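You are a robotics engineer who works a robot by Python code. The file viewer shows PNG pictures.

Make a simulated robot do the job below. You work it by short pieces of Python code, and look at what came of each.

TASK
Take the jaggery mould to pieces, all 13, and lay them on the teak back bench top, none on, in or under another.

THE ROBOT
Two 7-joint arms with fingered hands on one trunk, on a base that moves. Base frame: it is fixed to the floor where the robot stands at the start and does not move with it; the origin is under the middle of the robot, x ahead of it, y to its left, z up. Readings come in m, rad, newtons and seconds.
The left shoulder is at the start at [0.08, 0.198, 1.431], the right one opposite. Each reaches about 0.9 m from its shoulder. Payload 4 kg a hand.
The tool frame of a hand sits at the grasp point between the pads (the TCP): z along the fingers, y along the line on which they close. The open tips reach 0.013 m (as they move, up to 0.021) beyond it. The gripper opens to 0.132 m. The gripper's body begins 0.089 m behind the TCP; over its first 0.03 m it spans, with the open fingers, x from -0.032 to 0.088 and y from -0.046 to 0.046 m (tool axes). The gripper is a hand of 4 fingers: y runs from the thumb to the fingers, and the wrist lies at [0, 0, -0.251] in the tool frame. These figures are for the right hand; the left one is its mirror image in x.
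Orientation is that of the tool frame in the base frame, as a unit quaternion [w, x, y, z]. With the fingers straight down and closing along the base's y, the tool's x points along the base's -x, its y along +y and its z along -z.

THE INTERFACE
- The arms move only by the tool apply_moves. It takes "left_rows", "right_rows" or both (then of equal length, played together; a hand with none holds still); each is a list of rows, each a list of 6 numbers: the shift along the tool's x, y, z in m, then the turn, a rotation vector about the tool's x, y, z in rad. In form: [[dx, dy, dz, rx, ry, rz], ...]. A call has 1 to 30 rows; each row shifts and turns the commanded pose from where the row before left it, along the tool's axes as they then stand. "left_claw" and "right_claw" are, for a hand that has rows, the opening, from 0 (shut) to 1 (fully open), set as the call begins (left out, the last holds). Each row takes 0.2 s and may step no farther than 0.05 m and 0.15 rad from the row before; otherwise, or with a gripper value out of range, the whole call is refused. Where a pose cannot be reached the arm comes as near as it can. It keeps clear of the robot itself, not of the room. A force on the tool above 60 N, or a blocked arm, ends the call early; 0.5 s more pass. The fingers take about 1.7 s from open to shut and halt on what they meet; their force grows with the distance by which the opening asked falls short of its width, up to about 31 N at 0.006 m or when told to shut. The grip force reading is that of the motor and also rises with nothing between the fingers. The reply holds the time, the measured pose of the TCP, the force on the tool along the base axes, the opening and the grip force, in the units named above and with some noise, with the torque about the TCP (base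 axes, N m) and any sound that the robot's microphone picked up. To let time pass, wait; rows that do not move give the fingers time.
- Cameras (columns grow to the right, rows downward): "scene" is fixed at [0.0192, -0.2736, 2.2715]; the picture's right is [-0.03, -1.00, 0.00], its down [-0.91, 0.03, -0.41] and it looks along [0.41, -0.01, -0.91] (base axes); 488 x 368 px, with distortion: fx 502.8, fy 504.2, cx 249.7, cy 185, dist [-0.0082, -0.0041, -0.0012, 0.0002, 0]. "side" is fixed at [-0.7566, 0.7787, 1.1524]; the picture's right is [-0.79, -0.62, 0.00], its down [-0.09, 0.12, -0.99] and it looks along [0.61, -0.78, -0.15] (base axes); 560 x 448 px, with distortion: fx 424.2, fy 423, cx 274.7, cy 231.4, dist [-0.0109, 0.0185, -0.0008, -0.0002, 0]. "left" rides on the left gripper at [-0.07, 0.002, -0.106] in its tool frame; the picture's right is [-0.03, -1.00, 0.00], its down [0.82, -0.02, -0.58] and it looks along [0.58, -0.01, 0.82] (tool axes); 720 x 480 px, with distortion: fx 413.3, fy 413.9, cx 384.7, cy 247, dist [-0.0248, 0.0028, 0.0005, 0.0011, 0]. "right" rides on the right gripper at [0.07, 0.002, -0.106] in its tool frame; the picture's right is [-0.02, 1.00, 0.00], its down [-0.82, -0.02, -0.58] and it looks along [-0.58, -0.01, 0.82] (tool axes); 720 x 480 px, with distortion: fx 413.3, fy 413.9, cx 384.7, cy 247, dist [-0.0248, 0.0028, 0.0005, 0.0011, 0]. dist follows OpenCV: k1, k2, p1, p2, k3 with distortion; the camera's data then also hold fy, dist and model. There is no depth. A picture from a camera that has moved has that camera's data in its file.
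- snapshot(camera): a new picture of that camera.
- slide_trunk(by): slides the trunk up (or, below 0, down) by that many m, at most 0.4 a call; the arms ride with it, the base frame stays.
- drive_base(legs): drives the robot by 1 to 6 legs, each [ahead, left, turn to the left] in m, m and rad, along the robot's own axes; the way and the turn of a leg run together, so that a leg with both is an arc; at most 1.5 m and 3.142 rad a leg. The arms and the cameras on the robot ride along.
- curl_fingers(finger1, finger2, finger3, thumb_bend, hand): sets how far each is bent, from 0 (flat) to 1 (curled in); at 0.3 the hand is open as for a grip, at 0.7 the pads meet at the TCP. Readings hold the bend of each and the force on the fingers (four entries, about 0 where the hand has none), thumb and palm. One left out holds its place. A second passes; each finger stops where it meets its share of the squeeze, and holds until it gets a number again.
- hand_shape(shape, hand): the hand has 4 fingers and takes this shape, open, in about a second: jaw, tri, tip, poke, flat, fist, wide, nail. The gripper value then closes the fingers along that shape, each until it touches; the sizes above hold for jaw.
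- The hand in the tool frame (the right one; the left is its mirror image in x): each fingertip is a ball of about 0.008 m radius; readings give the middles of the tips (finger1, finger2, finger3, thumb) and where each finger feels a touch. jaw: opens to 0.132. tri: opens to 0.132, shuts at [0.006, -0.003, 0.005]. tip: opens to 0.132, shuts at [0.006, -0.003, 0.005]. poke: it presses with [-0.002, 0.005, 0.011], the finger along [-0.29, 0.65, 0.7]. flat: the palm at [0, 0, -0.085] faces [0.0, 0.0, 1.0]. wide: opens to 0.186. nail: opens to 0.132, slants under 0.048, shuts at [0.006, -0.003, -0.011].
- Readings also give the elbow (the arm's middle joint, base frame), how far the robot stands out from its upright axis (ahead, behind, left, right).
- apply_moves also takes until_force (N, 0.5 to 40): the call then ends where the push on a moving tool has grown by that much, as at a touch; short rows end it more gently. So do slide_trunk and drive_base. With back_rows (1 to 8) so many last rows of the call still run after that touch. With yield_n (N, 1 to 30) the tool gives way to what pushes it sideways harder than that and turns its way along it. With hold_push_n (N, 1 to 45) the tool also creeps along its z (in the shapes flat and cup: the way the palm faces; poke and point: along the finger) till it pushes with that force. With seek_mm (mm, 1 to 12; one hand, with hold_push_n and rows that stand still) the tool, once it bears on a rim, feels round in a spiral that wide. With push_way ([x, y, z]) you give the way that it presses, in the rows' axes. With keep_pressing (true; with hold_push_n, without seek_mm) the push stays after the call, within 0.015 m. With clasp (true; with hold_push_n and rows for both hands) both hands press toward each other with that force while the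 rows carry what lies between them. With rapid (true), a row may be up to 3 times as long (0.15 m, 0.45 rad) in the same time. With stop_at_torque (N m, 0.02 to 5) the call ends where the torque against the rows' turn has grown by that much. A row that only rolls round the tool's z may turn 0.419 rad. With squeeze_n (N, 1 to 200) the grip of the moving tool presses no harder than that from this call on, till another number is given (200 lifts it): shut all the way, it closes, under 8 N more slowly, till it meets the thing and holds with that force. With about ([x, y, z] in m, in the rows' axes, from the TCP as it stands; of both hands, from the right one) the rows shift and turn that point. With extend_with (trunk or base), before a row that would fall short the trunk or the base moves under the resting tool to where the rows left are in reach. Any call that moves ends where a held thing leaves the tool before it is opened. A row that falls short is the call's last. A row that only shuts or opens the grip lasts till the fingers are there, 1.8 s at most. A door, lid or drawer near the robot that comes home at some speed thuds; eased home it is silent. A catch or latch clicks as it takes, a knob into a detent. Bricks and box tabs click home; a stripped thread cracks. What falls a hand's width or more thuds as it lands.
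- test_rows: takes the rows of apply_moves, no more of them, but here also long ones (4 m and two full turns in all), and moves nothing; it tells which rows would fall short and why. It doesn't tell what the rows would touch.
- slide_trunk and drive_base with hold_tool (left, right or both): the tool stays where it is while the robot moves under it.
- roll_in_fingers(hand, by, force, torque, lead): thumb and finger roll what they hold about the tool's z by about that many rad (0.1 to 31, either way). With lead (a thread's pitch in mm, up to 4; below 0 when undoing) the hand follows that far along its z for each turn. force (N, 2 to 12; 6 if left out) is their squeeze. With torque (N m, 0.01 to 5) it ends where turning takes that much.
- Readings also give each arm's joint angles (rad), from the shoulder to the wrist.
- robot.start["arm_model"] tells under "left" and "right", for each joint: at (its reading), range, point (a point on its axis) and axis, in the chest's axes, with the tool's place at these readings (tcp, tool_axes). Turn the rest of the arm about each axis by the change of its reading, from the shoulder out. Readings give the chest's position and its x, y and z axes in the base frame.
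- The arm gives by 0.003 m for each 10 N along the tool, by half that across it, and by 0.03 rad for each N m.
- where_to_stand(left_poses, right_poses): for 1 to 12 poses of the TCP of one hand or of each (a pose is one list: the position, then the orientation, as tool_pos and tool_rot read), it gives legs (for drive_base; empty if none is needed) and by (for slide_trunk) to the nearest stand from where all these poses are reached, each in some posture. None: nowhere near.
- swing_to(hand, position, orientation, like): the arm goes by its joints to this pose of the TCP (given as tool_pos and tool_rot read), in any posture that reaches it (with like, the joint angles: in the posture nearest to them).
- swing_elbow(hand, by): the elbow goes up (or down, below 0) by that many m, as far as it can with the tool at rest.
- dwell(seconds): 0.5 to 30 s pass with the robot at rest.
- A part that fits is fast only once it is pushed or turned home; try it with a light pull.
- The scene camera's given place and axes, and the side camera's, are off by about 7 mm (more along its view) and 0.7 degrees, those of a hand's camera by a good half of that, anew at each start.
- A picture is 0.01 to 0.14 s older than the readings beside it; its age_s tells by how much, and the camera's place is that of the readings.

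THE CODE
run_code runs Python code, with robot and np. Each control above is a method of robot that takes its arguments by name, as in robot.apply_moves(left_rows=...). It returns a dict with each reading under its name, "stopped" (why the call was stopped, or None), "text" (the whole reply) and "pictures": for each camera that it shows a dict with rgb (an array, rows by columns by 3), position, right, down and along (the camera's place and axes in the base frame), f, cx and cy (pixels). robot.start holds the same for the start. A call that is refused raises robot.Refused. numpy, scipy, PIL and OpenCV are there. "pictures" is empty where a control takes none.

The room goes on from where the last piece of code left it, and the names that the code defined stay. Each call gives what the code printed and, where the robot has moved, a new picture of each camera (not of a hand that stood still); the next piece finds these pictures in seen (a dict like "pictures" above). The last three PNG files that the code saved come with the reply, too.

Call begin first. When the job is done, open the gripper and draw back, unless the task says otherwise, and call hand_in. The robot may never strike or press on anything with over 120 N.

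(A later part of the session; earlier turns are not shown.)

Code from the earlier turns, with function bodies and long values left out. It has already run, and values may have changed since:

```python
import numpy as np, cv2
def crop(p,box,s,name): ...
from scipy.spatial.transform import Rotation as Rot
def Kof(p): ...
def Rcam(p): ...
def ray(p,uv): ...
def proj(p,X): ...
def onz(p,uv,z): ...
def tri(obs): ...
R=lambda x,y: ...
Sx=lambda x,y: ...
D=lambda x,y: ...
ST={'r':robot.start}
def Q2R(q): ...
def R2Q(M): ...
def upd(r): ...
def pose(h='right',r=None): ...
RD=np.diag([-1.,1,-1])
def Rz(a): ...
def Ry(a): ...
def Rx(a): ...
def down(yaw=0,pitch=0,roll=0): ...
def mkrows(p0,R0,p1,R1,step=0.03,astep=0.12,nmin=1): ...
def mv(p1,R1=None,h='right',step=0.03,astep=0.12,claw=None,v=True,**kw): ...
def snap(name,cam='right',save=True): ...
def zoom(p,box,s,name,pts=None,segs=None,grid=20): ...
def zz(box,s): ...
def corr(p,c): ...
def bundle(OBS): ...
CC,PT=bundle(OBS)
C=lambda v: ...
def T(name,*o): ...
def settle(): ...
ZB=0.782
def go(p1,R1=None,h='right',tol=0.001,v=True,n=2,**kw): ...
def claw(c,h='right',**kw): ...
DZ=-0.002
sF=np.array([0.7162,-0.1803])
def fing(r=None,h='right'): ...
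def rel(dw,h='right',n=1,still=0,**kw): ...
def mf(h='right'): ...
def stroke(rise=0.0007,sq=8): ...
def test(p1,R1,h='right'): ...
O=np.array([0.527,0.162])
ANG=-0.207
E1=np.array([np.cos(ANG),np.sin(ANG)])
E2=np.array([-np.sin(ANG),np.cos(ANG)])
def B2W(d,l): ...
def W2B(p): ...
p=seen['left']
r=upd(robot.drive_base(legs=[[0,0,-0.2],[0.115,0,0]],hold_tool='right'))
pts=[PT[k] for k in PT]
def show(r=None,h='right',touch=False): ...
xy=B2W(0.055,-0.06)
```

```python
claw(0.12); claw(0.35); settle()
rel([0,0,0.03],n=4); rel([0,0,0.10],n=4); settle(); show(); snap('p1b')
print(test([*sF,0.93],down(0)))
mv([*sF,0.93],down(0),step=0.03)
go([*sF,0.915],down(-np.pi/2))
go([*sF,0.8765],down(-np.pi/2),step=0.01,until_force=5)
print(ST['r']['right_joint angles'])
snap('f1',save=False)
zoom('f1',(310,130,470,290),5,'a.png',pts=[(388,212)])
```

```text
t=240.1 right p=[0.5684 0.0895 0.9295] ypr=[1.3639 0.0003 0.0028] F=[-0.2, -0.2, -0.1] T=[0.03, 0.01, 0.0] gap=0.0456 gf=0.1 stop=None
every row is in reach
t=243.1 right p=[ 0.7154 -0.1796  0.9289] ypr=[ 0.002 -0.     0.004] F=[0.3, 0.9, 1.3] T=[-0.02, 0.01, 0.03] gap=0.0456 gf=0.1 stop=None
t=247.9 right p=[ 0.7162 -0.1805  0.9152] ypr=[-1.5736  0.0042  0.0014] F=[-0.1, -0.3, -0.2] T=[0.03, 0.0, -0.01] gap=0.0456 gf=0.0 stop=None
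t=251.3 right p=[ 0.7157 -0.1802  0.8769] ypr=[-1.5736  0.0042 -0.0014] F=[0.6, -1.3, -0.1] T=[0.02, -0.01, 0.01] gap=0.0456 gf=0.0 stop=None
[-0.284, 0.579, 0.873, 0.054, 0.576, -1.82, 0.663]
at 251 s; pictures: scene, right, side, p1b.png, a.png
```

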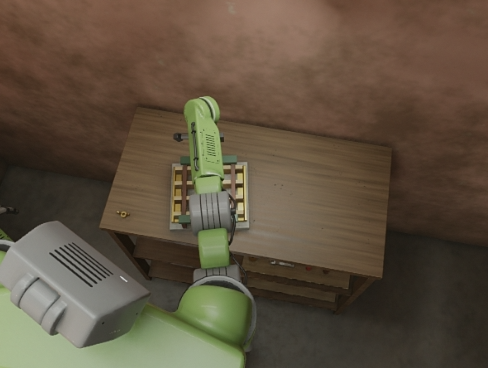

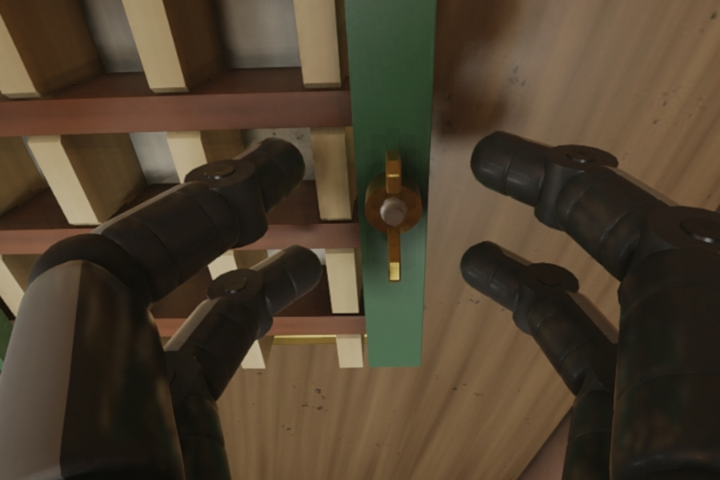

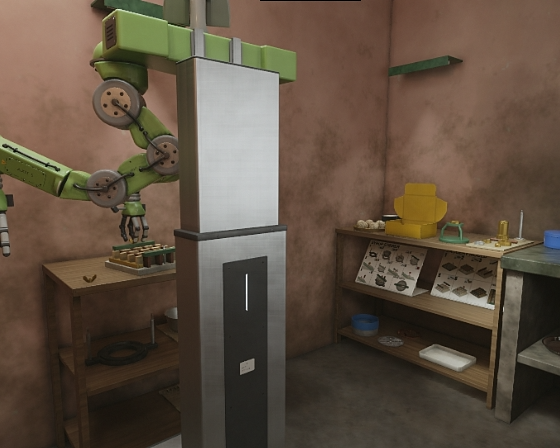

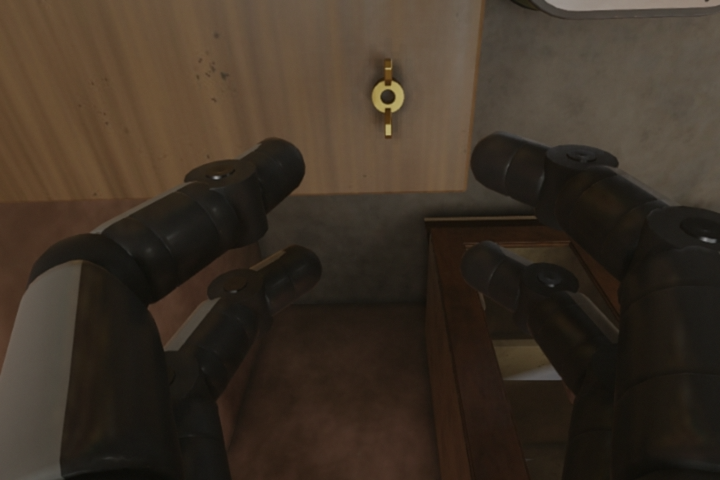

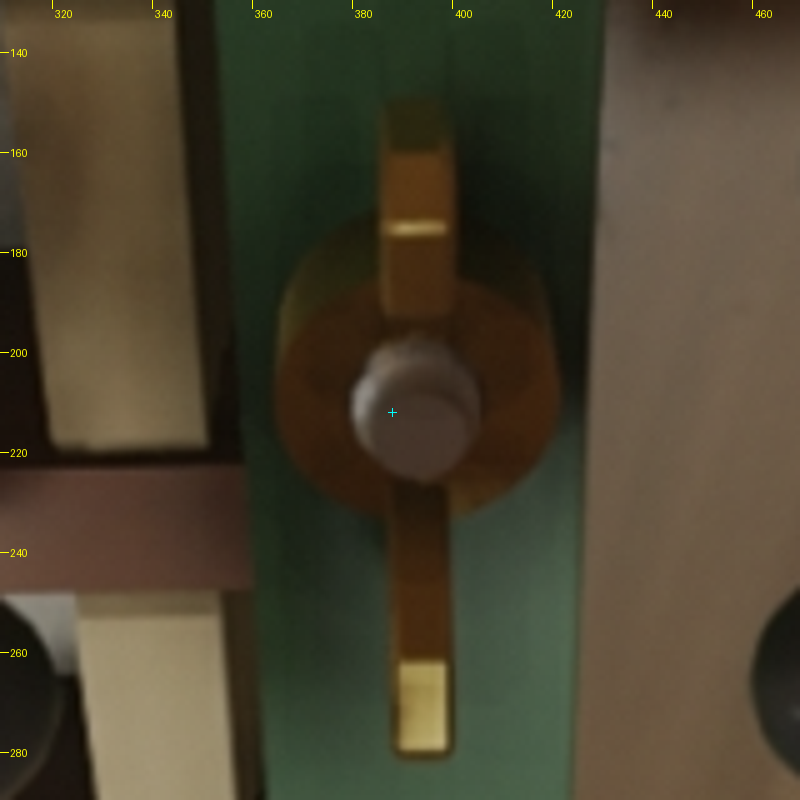

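```python
rel([0,0,0.03],n=3)
r=upd(robot.slide_trunk(by=-0.07,hold_tool='right')); show(); print(r['right_joint angles'],r['left_tool_pos'])
go([sF[0]+0.001,sF[1]-0.0008,0.905],down(-np.pi/2))
go([sF[0]+0.001,sF[1]-0.0008,0.8765],down(-np.pi/2),step=0.01,until_force=5)
print(ST['r']['right_joint angles'])
snap('f1',save=False)
zoom('f1',(310,130,470,290),5,'a.png',pts=[(388.5,205.5)])
```

```text
t=254.0 right p=[ 0.7166 -0.1804  0.9063] ypr=[-1.5765 -0.0085  0.    ] F=[-0.9, 0.0, 0.3] T=[0.01, -0.04, -0.03] gap=0.0456 gf=0.1 stop=None
[-0.288, 0.593, 1.054, 0.063, 0.719, -2.115, 0.82] [0.4589, 0.389, 0.8821]
t=257.1 right p=[ 0.717  -0.1816  0.9042] ypr=[-1.5651  0.0042 -0.0014] F=[-0.2, 0.9, -0.6] T=[-0.02, 0.02, 0.0] gap=0.0456 gf=0.1 stop=None
t=261.3 right p=[ 0.7176 -0.1812  0.8765] ypr=[-1.5736  0.      0.0028] F=[0.7, -1.0, 0.0] T=[0.02, 0.03, 0.0] gap=0.0456 gf=0.1 stop=None
[-0.283, 0.557, 0.941, 0.255, 0.763, -2.176, 0.852]
at 261 s; pictures: scene, left, side, a.png
```

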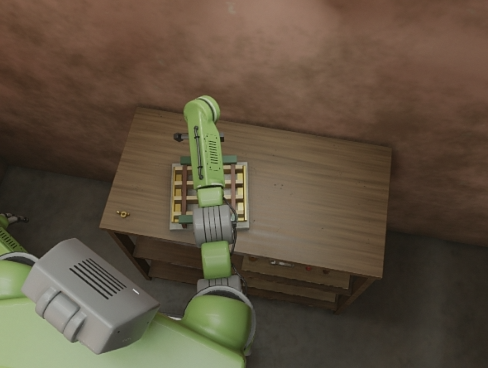

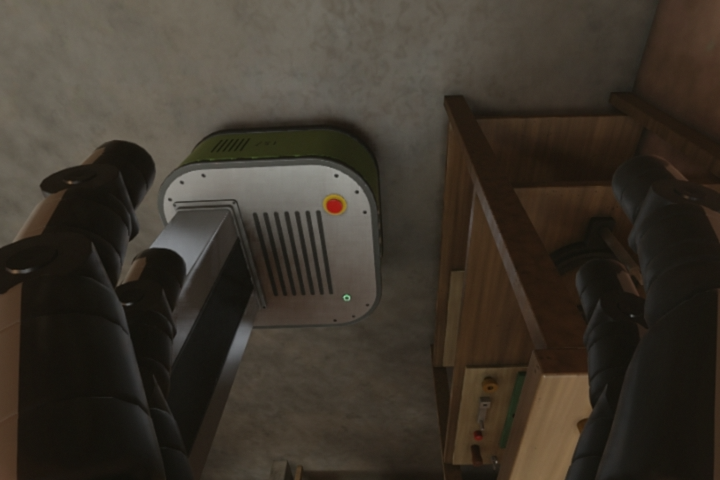

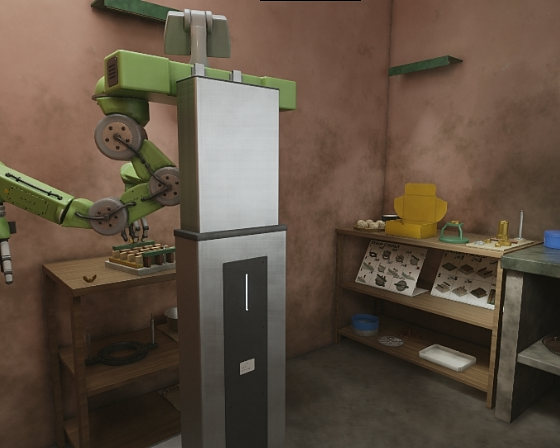

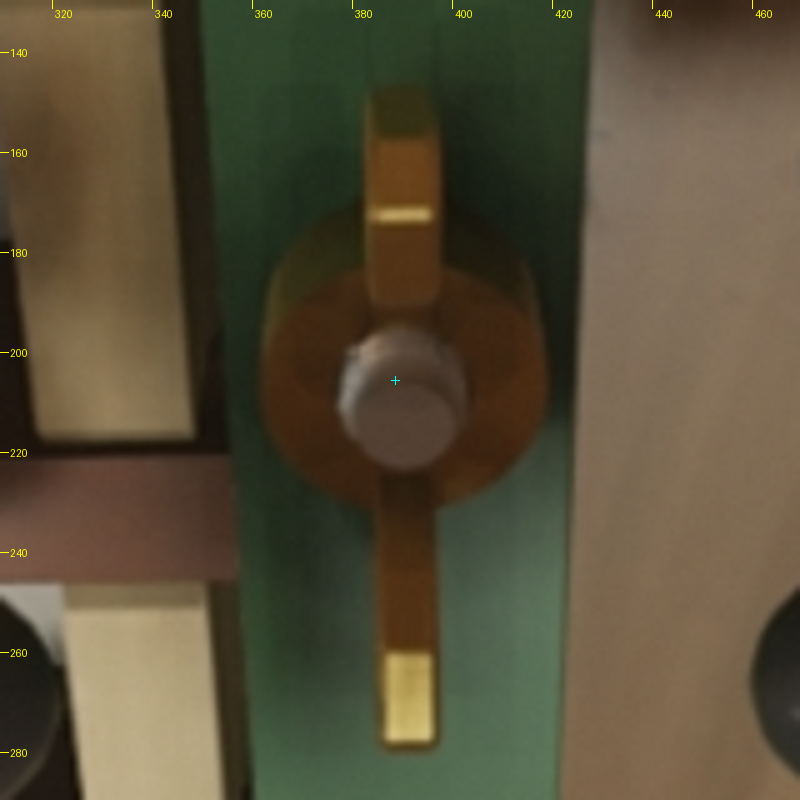

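```python
NS=0
for i in range(4):
    s=stroke(rise=0.0005,sq=14 if i==0 else 8); NS+=1
    if s!='ok': break
print(s,NS); settle(); show(); snap('f2',save=False)
zoom('f2',(310,130,470,290),5,'a.png',pts=[(388.5,205.5)])
```

```text
gap 0.0005 f0 [-1.06 -0.02 -0.3 ] f1 [ 2.3   5.07 -0.15] tq -0.02 p [ 0.7177 -0.1778  0.8764] pull [np.float64(-0.3), np.float64(-0.1), np.float64(-1.4), np.float64(-2.8)]
gap 0.0012 f0 [-0.58  0.21 -0.12] f1 [-1.36  3.03  2.16] tq -0.03 p [ 0.7184 -0.1797  0.8765] pull [np.float64(0.7), np.float64(-1.5), np.float64(-3.6)]
gap 0.0 f0 [0.64 0.65 0.11] f1 [-0.92  3.82  1.79] tq -0.02 p [ 0.7174 -0.1795  0.8771] pull [np.float64(0.0), np.float64(-1.5), np.float64(-3.4)]
gap 0.0002 f0 [-1.25  0.94  0.05] f1 [2.62 2.29 0.07] tq -0.02 p [ 0.7173 -0.1796  0.8757] pull [np.float64(-0.2), np.float64(-1.9), np.float64(-5.0)]
ok 4
t=319.4 right p=[ 0.7176 -0.1814  0.8761] ypr=[-1.5736 -0.0057  0.    ] F=[0.5, 0.0, -0.7] T=[0.01, -0.04, 0.0] gap=0.0437 gf=0.0 stop=None
at 319 s; pictures: scene, side, a.png
```

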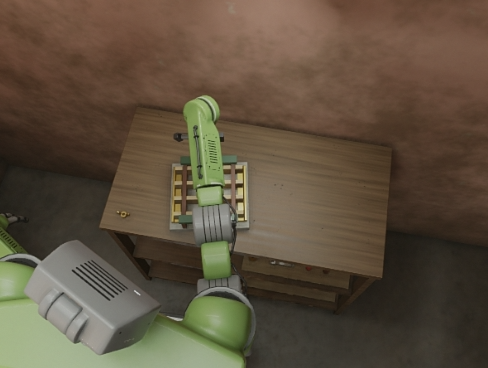

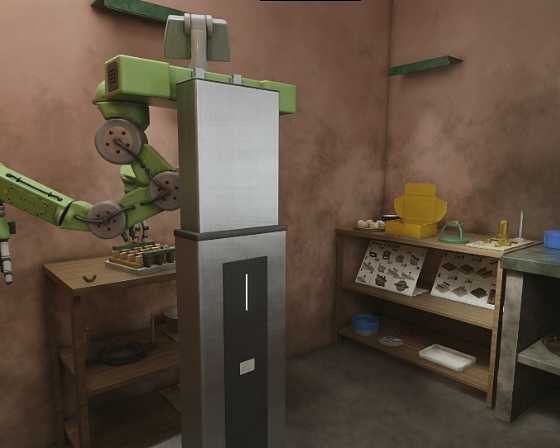

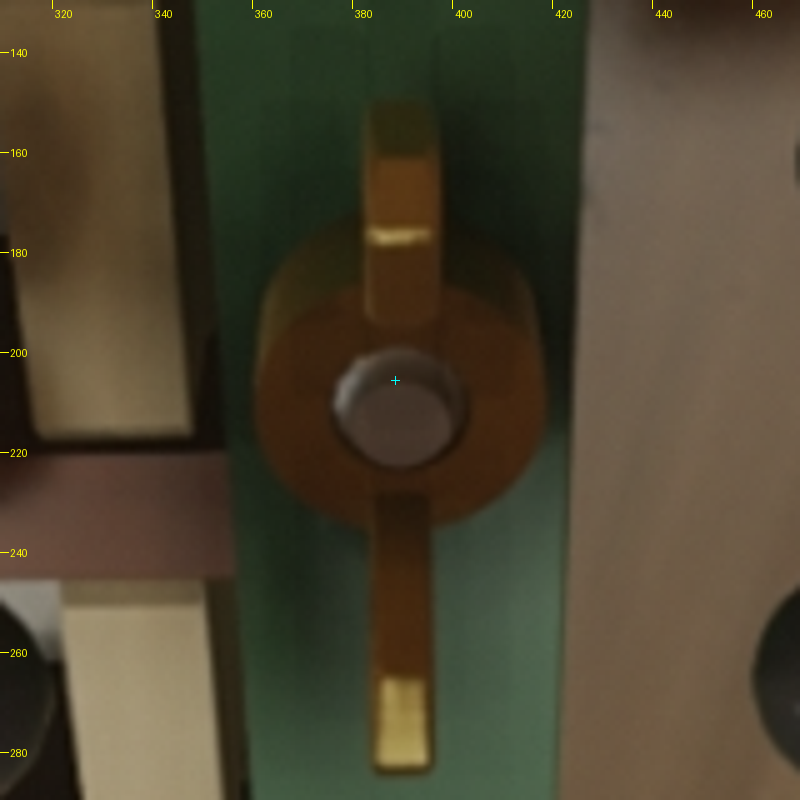

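```python
rel([0,0,0.002])
for i in range(8):
    s=stroke(rise=0.0007); NS+=1
    if s!='ok': break
print(s,NS); settle(); show(); snap('f3',save=False)
zoom('f3',(310,130,470,290),5,'a.png',pts=[(388.5,205.5)])
```

```text
gap 0.0002 f0 [-2.17  0.3   0.19] f1 [ 2.87  3.59 -2.57] tq -0.05 p [ 0.7175 -0.1803  0.8785] pull [np.float64(-4.0)]
gap 0.0008 f0 [0.48 0.26 0.1 ] f1 [ 1.77  4.62 -0.08] tq -0.03 p [ 0.7177 -0.1791  0.88  ] pull [np.float64(-0.8), np.float64(-2.4), np.float64(-3.9)]
gap 0.0 f0 [ 1.73 -0.03  0.18] f1 [-0.7   2.87 -1.34] tq -0.06 p [ 0.7163 -0.1796  0.8818] pull [np.float64(-2.4), np.float64(-4.7)]
gap 0.0001 f0 [ 0.27 -0.13  0.17] f1 [-0.74  2.93 -0.26] tq 0.0 p [ 0.7183 -0.1796  0.8829] pull [np.float64(-1.8), np.float64(-3.0)]
gap 0.0 f0 [-0.98  0.    0.24] f1 [ 0.75  3.41 -0.23] tq 0.01 p [ 0.717  -0.1807  0.8841] pull [np.float64(-1.1), np.float64(-1.8), np.float64(-2.2), np.float64(-3.0)]
gap 0.0002 f0 [-0.04 -0.03 -0.09] f1 [-1.09  1.28  0.24] tq 0.0 p [ 0.7172 -0.1802  0.8861] pull [np.float64(-0.4), np.float64(-1.0), np.float64(-1.0), np.float64(-1.0), np.float64(-0.8), np.float64(-0.7), np.float64(-0.2)]
free 10
t=400.8 right p=[ 0.7178 -0.1814  0.8925] ypr=[1.5651 0.     0.0028] F=[0.4, -0.1, -0.4] T=[0.0, 0.01, -0.01] gap=0.0002 gf=7.9 stop=None
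at 401 s; pictures: scene, right, side, a.png
```

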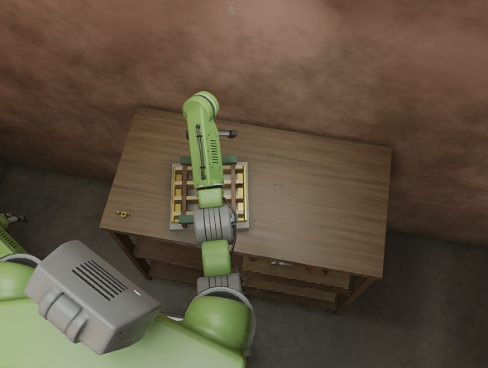

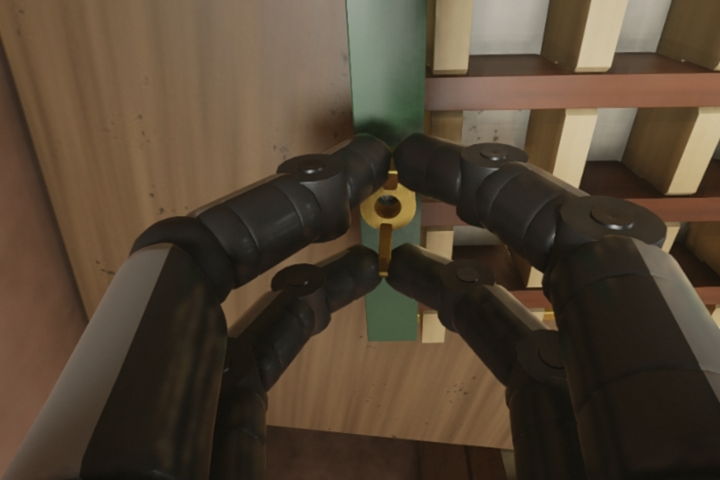

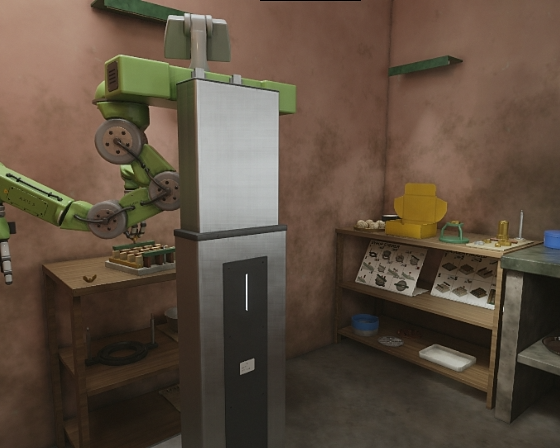

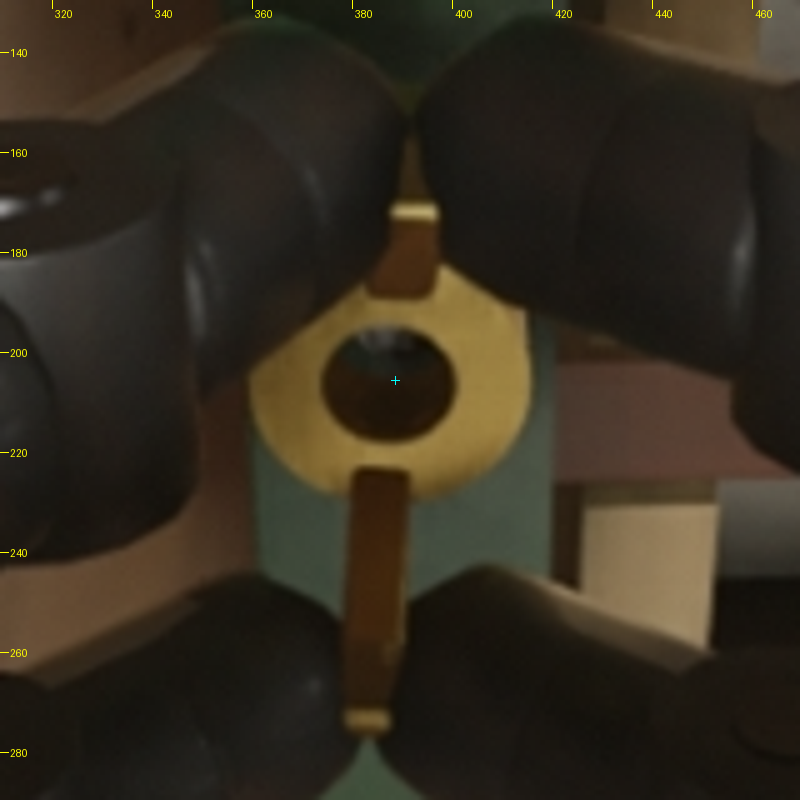

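```python
settle(); show(touch=True); fing()
rel([0,0,0.016],n=8,until_force=4); settle(); show(touch=True); snap('f4',save=False)
zoom('f4',(310,130,470,290),5,'a.png',pts=[(388.5,205.5)])
xy=B2W(0.055,-0.135); print(xy)
print(test([*xy,0.92],down(ANG+np.pi/2)))
```

```text
t=401.3 right p=[ 0.7178 -0.1814  0.8925] ypr=[1.5651 0.     0.0028] F=[-0.4, -0.5, 0.0] T=[0.03, 0.0, -0.01] gap=0.0002 gf=7.8 stop=None
   >> right_touch: [[0.0188, 0.0027, 0.0052], [-0.0183, 0.0002, 0.0053], [-0.0191, -0.004, 0.0049], [0.0178, -0.0012, 0.0048]]
  tips [[0.0174, 0.0089, 0.0045], [-0.0177, 0.0054, 0.0048], [-0.0171, -0.0099, 0.0048], [0.0195, -0.0054, 0.0053]] ff [7.7, 7.2, 6.7, 0.1, 8.0, 0.0] meanF [-0.43, 0.3, -0.54]
t=403.7 right p=[ 0.7186 -0.1819  0.9089] ypr=[1.5651 0.     0.0028] F=[1.2, -0.2, 0.8] T=[0.0, -0.01, -0.02] gap=0.0002 gf=7.5 stop=None
   >> right_touch: [[0.0188, 0.003, 0.0049], [-0.0177, -0.0002, 0.0048], [-0.0188, -0.0035, 0.0052], [0.0184, -0.0018, 0.005]]
[0.5531 0.0186]
every row is in reach
at 404 s; pictures: scene, right, side, a.png
```

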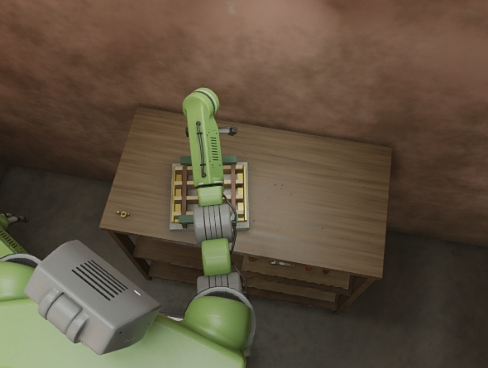

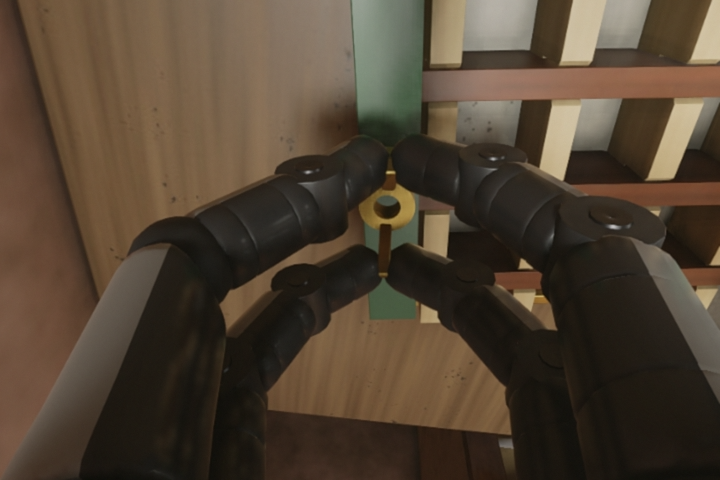

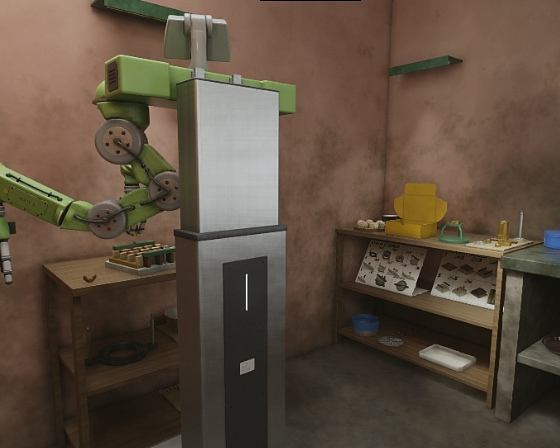

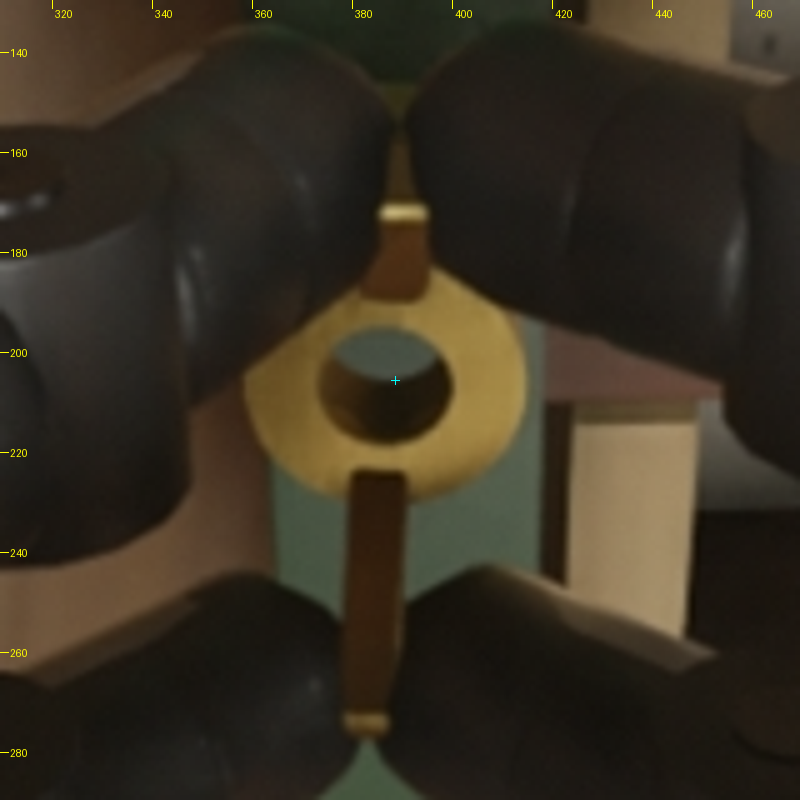

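```python
rel([0,0,0.016],n=2)
print(test([*xy,0.92],down(ANG)))
mv([*xy,0.92],down(ANG),step=0.02,astep=0.1)
mv([*xy,0.90],down(ANG-np.pi/2),step=0.02,astep=0.12)
go([*xy,0.82],down(ANG-np.pi/2),step=0.02)
rel([0,0,-0.028],n=28,until_force=2.5); show()
settle(); show(touch=True); print(mf())
```

```text
every row is in reach
t=408.8 right p=[0.552  0.0179 0.9194] ypr=[-0.2003 -0.0022 -0.0018] F=[-0.2, -1.2, -1.1] T=[0.0, 0.01, 0.02] gap=0.0002 gf=7.4 stop=None
t=412.0 right p=[0.5549 0.0191 0.9005] ypr=[-1.7806 -0.0041  0.0019] F=[0.6, -0.2, -0.7] T=[-0.01, 0.02, -0.01] gap=0.0002 gf=8.3 stop=None
t=415.9 right p=[0.5538 0.0199 0.8186] ypr=[-1.7777  0.0013 -0.0016] F=[0.2, -0.3, -0.3] T=[-0.01, -0.01, -0.01] gap=0.0002 gf=7.8 stop=None
t=420.3 right p=[0.5525 0.0182 0.8027] ypr=[-1.7777  0.0013 -0.0016] F=[0.7, 1.1, 0.8] T=[-0.05, 0.0, 0.02] gap=0.0002 gf=7.5 stop=stopped in row 19 (right hand): the force on the tool changed by as much as was asked; the commanded pose now lies on the row's line, as far along as the tool got
t=420.8 right p=[0.5525 0.0182 0.8027] ypr=[-1.7777  0.0013 -0.0016] F=[0.4, 0.0, -0.6] T=[-0.01, 0.02, 0.02] gap=0.0002 gf=8.6 stop=None
   >> right_touch: [[0.0186, 0.0033, 0.0049], [-0.0177, -0.0005, 0.0051], [-0.0183, -0.0047, 0.0051], [0.0177, -0.001, 0.0048]]
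[-0.08 -0.05  0.02]
at 421 s; pictures: scene, right, side
```

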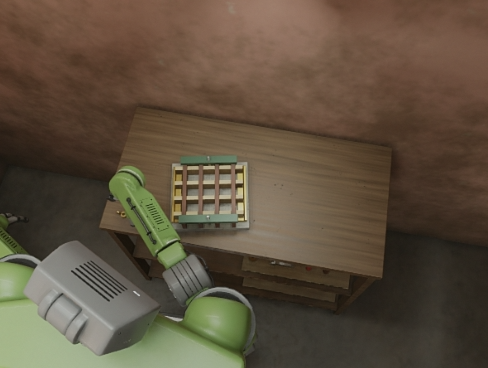

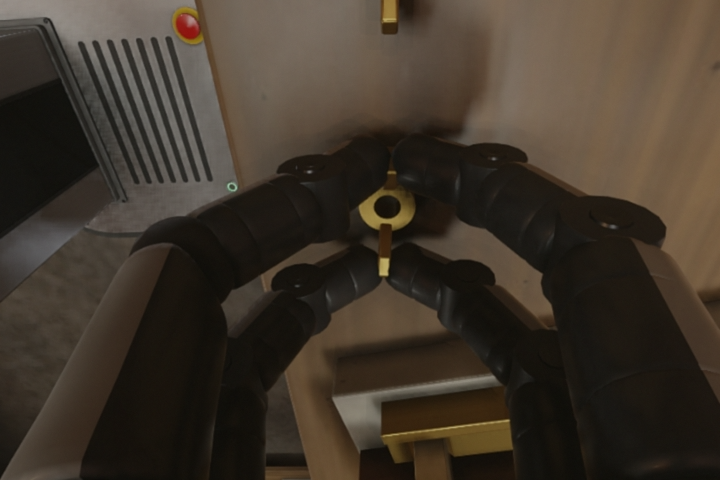

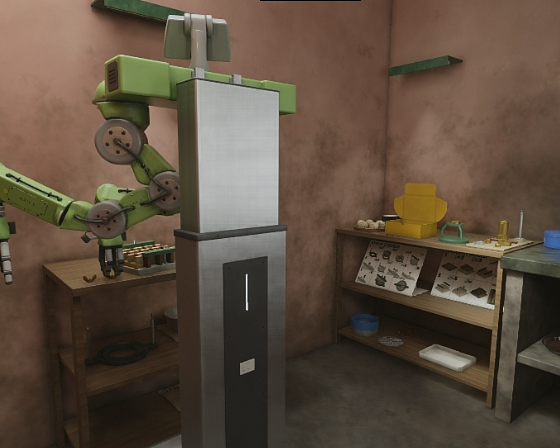

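```python
claw(0.12); claw(0.3); settle()
rel([0,0,0.03],n=4); rel([0,0,0.09],n=4)
print(test([0.62,-0.08,0.95],down(-np.pi/2)))
go([0.62,-0.08,0.95],down(-np.pi/2))
claw(1.0); settle()
snap('m1',save=False)
zoom('m1',(150,0,630,400),2.4,'a.png',pts=proj(C('m1'),[PT[k] for k in PT]))
print(ST['r']['right_joint angles'])
```

```text
every row is in reach
t=429.7 right p=[ 0.6211 -0.0798  0.9488] ypr=[-1.5765  0.0014  0.0014] F=[1.3, 0.0, -0.5] T=[0.01, -0.04, -0.01] gap=0.0376 gf=0.1 stop=None
[-0.508, 0.222, 1.573, 0.141, 0.991, -2.508, 1.306]
at 432 s; pictures: scene, right, side, a.png
```

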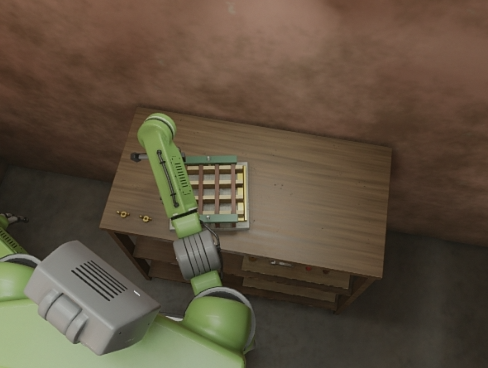

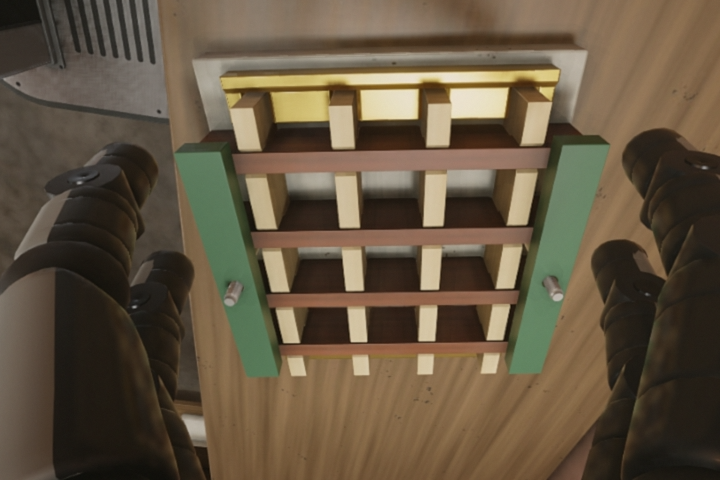

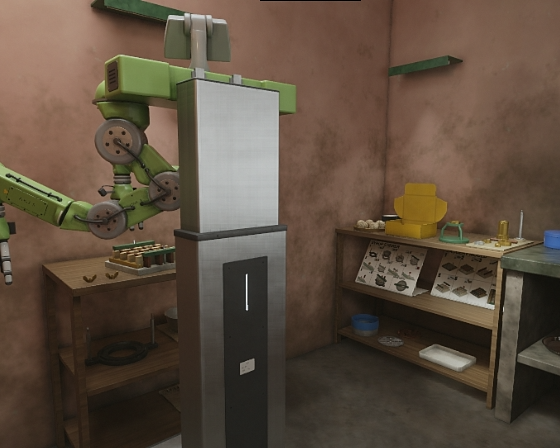

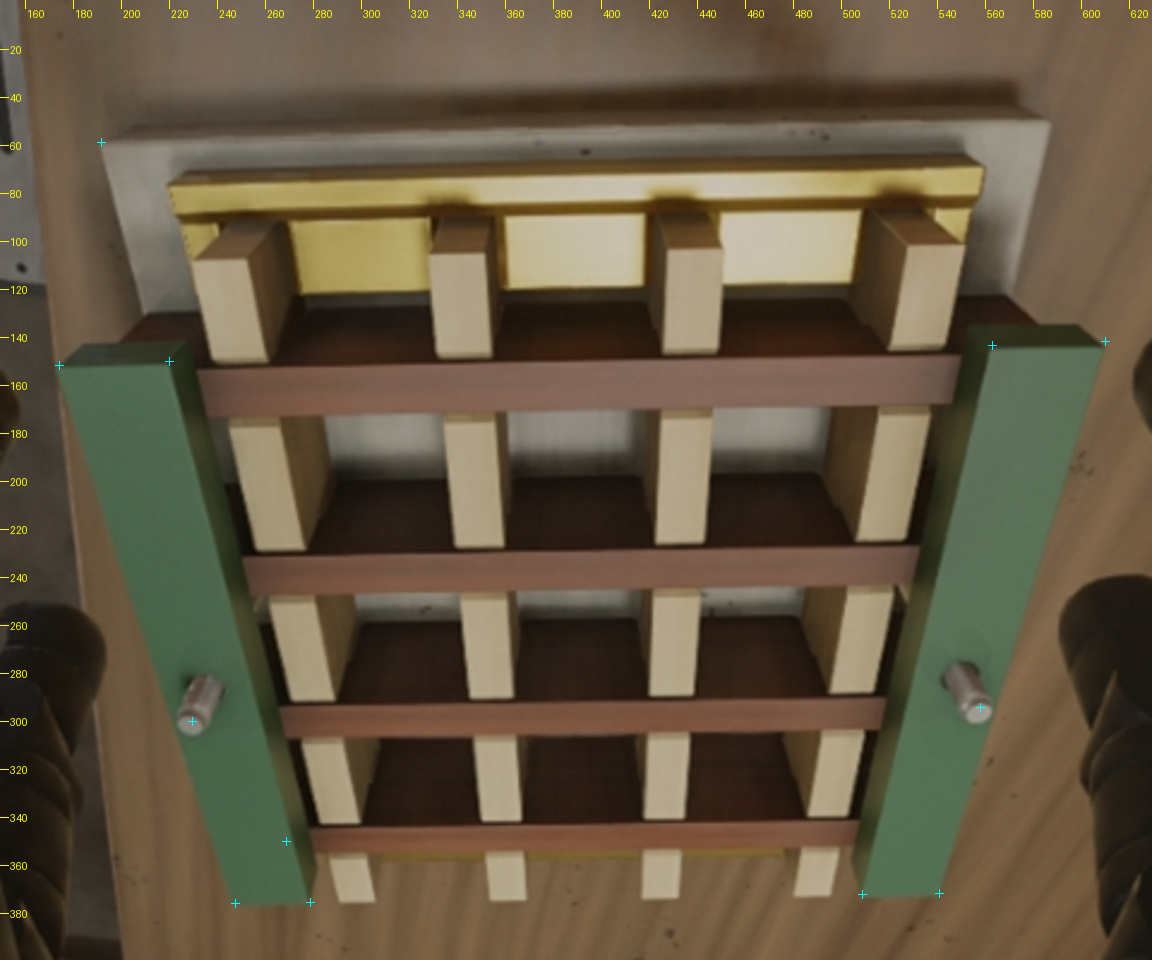

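```python
claw(0.28)
g=np.array([0.7165,-0.1803+0.0245])
mv([*g,0.90],down(-np.pi/2-0.005))
go([*g,0.872],down(-np.pi/2-0.005),step=0.015)
snap('b1',save=True)
rel([0,0,-0.018],n=18,until_force=2.5); show()
settle(); show(touch=True); print(mf())
```

```text
t=435.6 right p=[ 0.7142 -0.1549  0.9016] ypr=[-1.5708 -0.0014 -0.0014] F=[-0.3, -0.7, -0.3] T=[-0.02, 0.0, 0.0] gap=0.0375 gf=0.1 stop=None
t=438.1 right p=[ 0.7172 -0.1552  0.8718] ypr=[-1.5779 -0.0028  0.    ] F=[-0.6, 0.2, -0.4] T=[0.02, 0.0, -0.01] gap=0.0375 gf=0.0 stop=None
t=442.1 right p=[ 0.7176 -0.1543  0.8576] ypr=[-1.5779 -0.0028  0.    ] F=[-0.1, -0.4, -0.9] T=[0.0, 0.0, -0.03] gap=0.0375 gf=0.1 stop=stopped in row 17 (right hand): the force on the tool changed by as much as was asked; the commanded pose now lies on the row's line, as far along as the tool got
t=442.6 right p=[ 0.7176 -0.1543  0.8577] ypr=[-1.5779 -0.0028  0.    ] F=[0.0, 0.2, 0.1] T=[0.02, 0.03, -0.02] gap=0.0375 gf=0.1 stop=None
[-0.24 -0.05  0.22]
at 443 s; pictures: scene, right, side, b1.png
```

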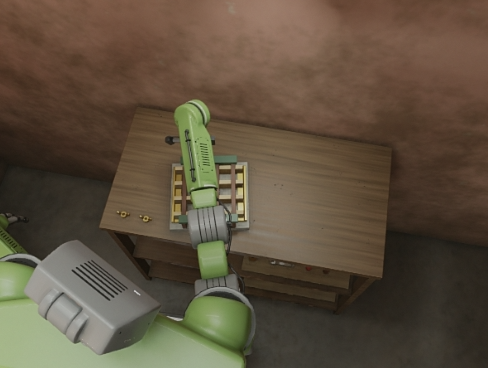

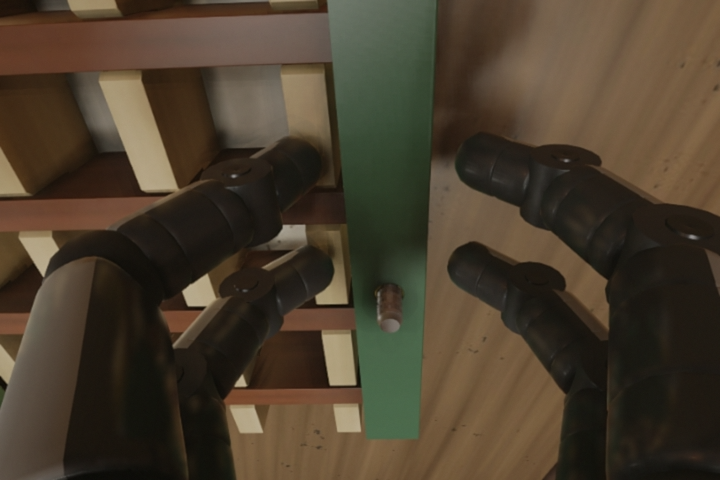

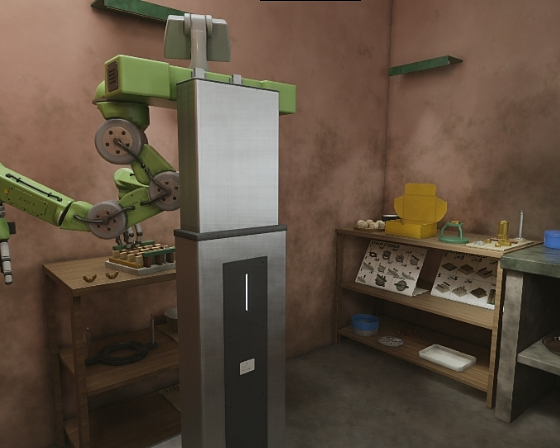

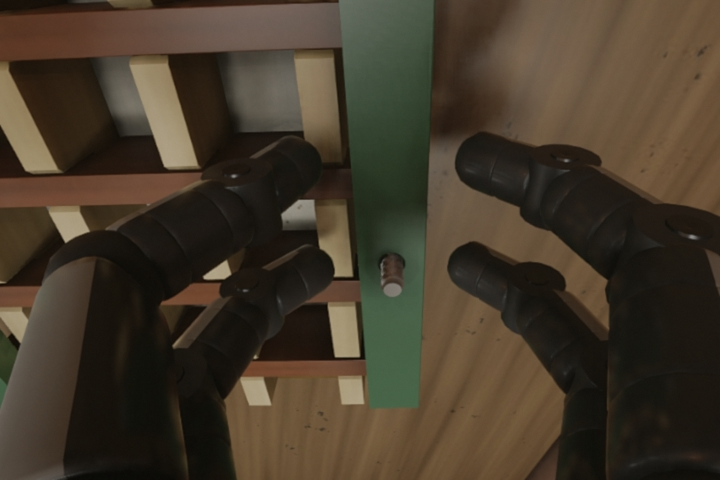

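```python
claw(0.0,squeeze_n=10); settle(); show(touch=True); fing()
snap('b2',save=False)
for i in range(3):
    r=rel([0,0,0.012],n=6,still=3,until_force=6); show(); print(r.get('right_mean force'))
    if r['stopped']: break
snap('b3',save=False)
```

```text
t=444.7 right p=[ 0.7176 -0.1543  0.8575] ypr=[-1.5779 -0.0028  0.    ] F=[0.6, 0.4, 0.0] T=[0.01, -0.01, -0.04] gap=0.0254 gf=10.3 stop=None
   >> right_touch: [[0.018, 0.0096, 0.0036], [-0.0195, 0.0105, 0.0033], [-0.0178, -0.013, 0.0048], [0.0191, -0.0153, 0.0032]]
  tips [[0.018, 0.0148, 0.0035], [-0.0184, 0.0162, 0.0041], [-0.0181, -0.0183, 0.0049], [0.0182, -0.0211, 0.0039]] ff [6.6, 8.0, 8.9, 0.0, 5.7, 0.0] meanF [0.0, 0.0, -0.04]
t=446.7 right p=[ 0.7173 -0.1542  0.8675] ypr=[-1.5736 -0.0042 -0.0014] F=[0.0, -1.2, 0.2] T=[0.02, -0.04, -0.01] gap=0.0254 gf=9.9 stop=None
[0.06, -0.6, -0.72]
t=448.7 right p=[ 0.718  -0.1537  0.8808] ypr=[-1.5765 -0.0028  0.    ] F=[-0.5, 0.0, -0.6] T=[0.05, -0.03, 0.0] gap=0.0254 gf=9.8 stop=None
[-0.34, 0.2, -0.21]
t=450.7 right p=[ 0.7186 -0.1537  0.8924] ypr=[-1.5765 -0.0028  0.    ] F=[-0.1, 0.0, 0.0] T=[0.01, 0.03, 0.01] gap=0.0254 gf=9.7 stop=None
[0.1, -0.11, -0.36]
at 451 s; pictures: scene, right, side
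```

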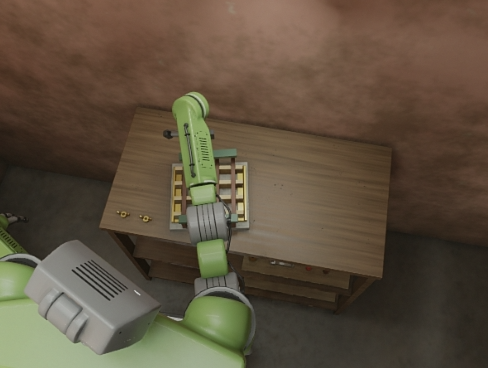

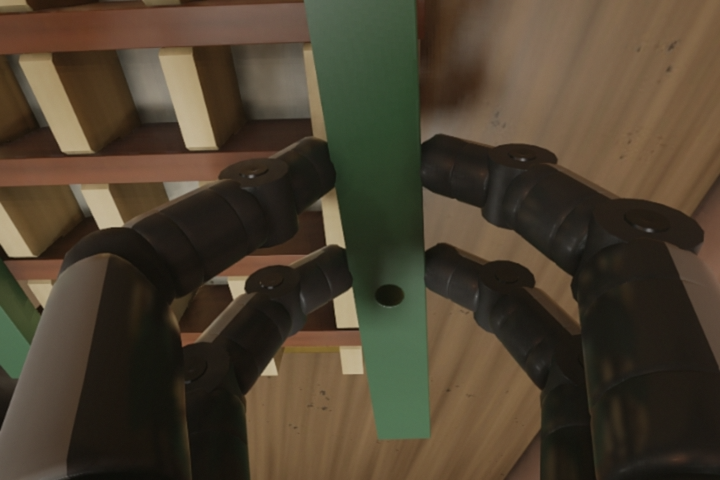

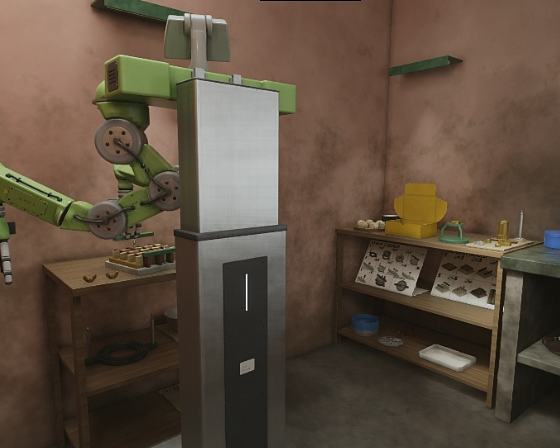

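```python
r=upd(robot.slide_trunk(by=0.07)); show(); print(r['trunk travel left (down, up)'])
xy=B2W(0.07,-0.72); yw=ANG-np.pi/2-0.06
print(test([*xy,0.92],down(yw)))
mv([*xy,0.92],down(yw),step=0.025); settle(); show(); print(ST['r']['right_joint angles'])
snap('b4',save=False)
```

```text
t=452.1 right p=[ 0.718  -0.1547  0.9617] ypr=[-1.5765 -0.0028  0.    ] F=[0.9, -0.7, 0.2] T=[0.02, 0.01, 0.01] gap=0.0254 gf=10.3 stop=None
[-0.697, 0.143]
every row is in reach
t=457.3 right p=[ 0.4492 -0.5575  0.9197] ypr=[-1.8362  0.0007  0.0056] F=[-0.6, -0.2, -0.8] T=[0.0, -0.01, -0.03] gap=0.0254 gf=10.0 stop=None
t=457.8 right p=[ 0.4491 -0.5574  0.9196] ypr=[-1.8362  0.0007  0.0056] F=[-0.3, -1.1, 0.1] T=[0.01, 0.03, -0.02] gap=0.0254 gf=9.9 stop=None
[0.637, -0.188, 1.435, 0.675, 0.97, -2.475, 0.398]
at 458 s; pictures: scene, right, left, side
```

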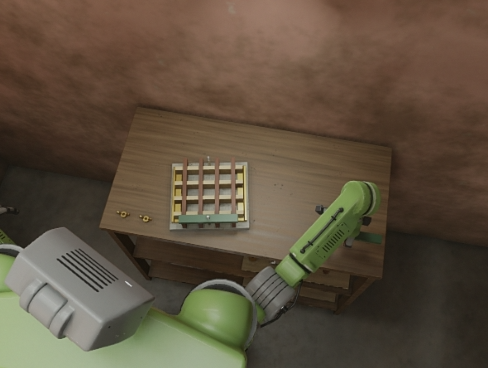

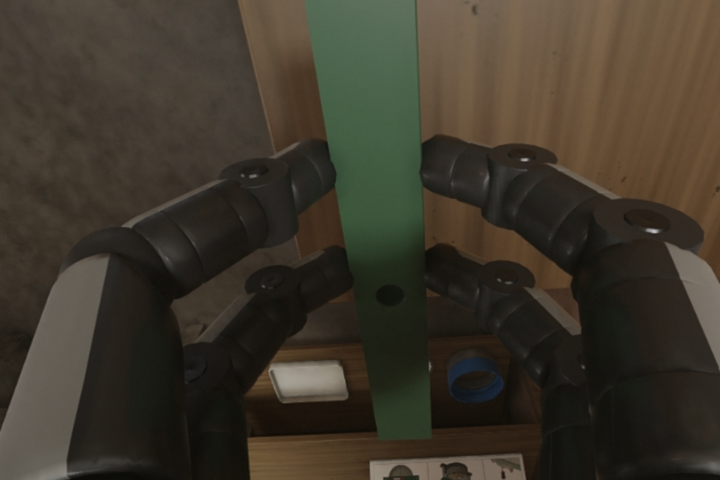

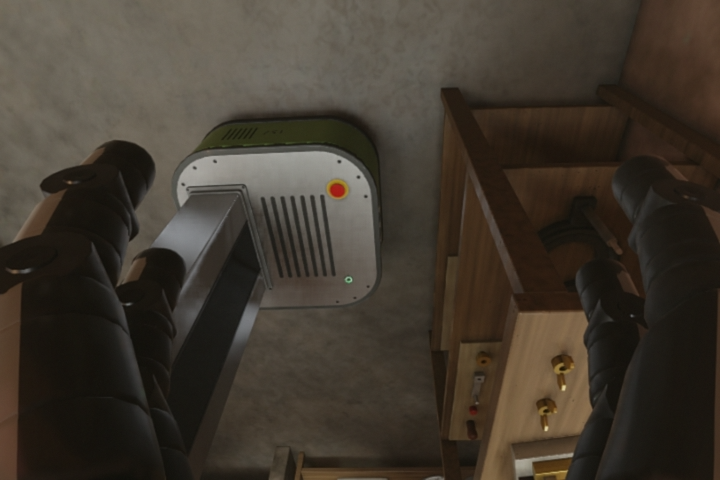

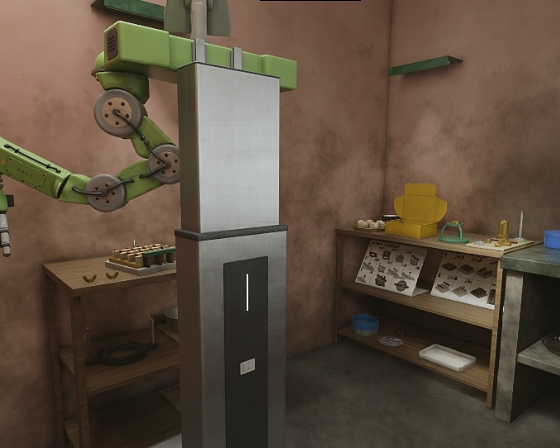

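```python
for q in [(555,289),(238,0),(272,150),(298,255)]: print(W2B(onz(C('b4'),q,ZB-DZ)))
zt=pose()[0][2]+0.0005-DZ
for q in [(378,438),(431,438),(389,295),(305,0),(416,0)]: print('bar',W2B(onz(C('b4'),q,zt)))
print('tcp',W2B(pose()[0]))
```

```text
[ 0.1892 -0.8748]
[-0.0014 -0.6656]
[-0.0025 -0.746 ]
[-0.0022 -0.826 ]
bar [ 0.0561 -0.8338]
bar [ 0.0802 -0.836 ]
bar [ 0.0674 -0.748 ]
bar [ 0.0553 -0.6614]
bar [ 0.0795 -0.6634]
tcp [ 0.0716 -0.7201]
at 458 s; pictures: none, as the robot has not moved
```

```python
xy=B2W(0.0536,-0.737)
mv([*xy,0.85],down(yw),step=0.02)
go([*xy,0.808],down(yw),step=0.015)
rel([0,0,-0.02],n=20,until_force=2.5); show()
settle(); show(touch=True); print(mf())
snap('b5',save=True)
claw(0.24); claw(0.33); settle(); show()
rel([0,0,0.03],n=4); rel([0,0,0.09],n=4); settle(); show()
```

```text
t=458.9 right p=[ 0.4254 -0.5697  0.8485] ypr=[-1.8362  0.006   0.0021] F=[-0.2, 0.0, -0.1] T=[0.0, 0.01, 0.02] gap=0.0254 gf=10.3 stop=None
t=462.4 right p=[ 0.4273 -0.5699  0.8091] ypr=[-1.8402 -0.0016 -0.0012] F=[-0.1, 0.6, -0.2] T=[0.0, 0.0, -0.01] gap=0.0254 gf=10.0 stop=None
t=466.6 right p=[ 0.4285 -0.5715  0.7946] ypr=[-1.8402 -0.0004 -0.0028] F=[-0.7, -1.1, -0.8] T=[0.02, -0.02, -0.01] gap=0.0256 gf=9.8 stop=stopped in row 18 (right hand): the force on the tool changed by as much as was asked; the commanded pose now lies on the row's line, as far along as the tool got
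t=467.1 right p=[ 0.4285 -0.5715  0.7946] ypr=[-1.8402 -0.0016 -0.0012] F=[-0.8, -0.1, -0.8] T=[0.02, 0.01, -0.02] gap=0.0256 gf=9.8 stop=None
   >> right_touch: [[0.0178, 0.0099, 0.0039], [-0.019, 0.0113, 0.0045], [-0.0177, -0.0131, 0.0044], [0.0193, -0.0148, 0.0042]]
[0.09 0.21 0.09]
t=469.6 right p=[ 0.4299 -0.5699  0.7952] ypr=[-1.8402 -0.0012  0.0016] F=[-0.4, -0.3, 1.3] T=[0.0, -0.05, -0.01] gap=0.0438 gf=0.1 stop=None
t=472.7 right p=[ 0.4293 -0.5695  0.9137] ypr=[-1.8402 -0.0016 -0.0012] F=[0.3, 1.4, 0.3] T=[-0.02, 0.03, 0.01] gap=0.0437 gf=0.1 stop=None
at 473 s; pictures: scene, right, side, b5.png
```

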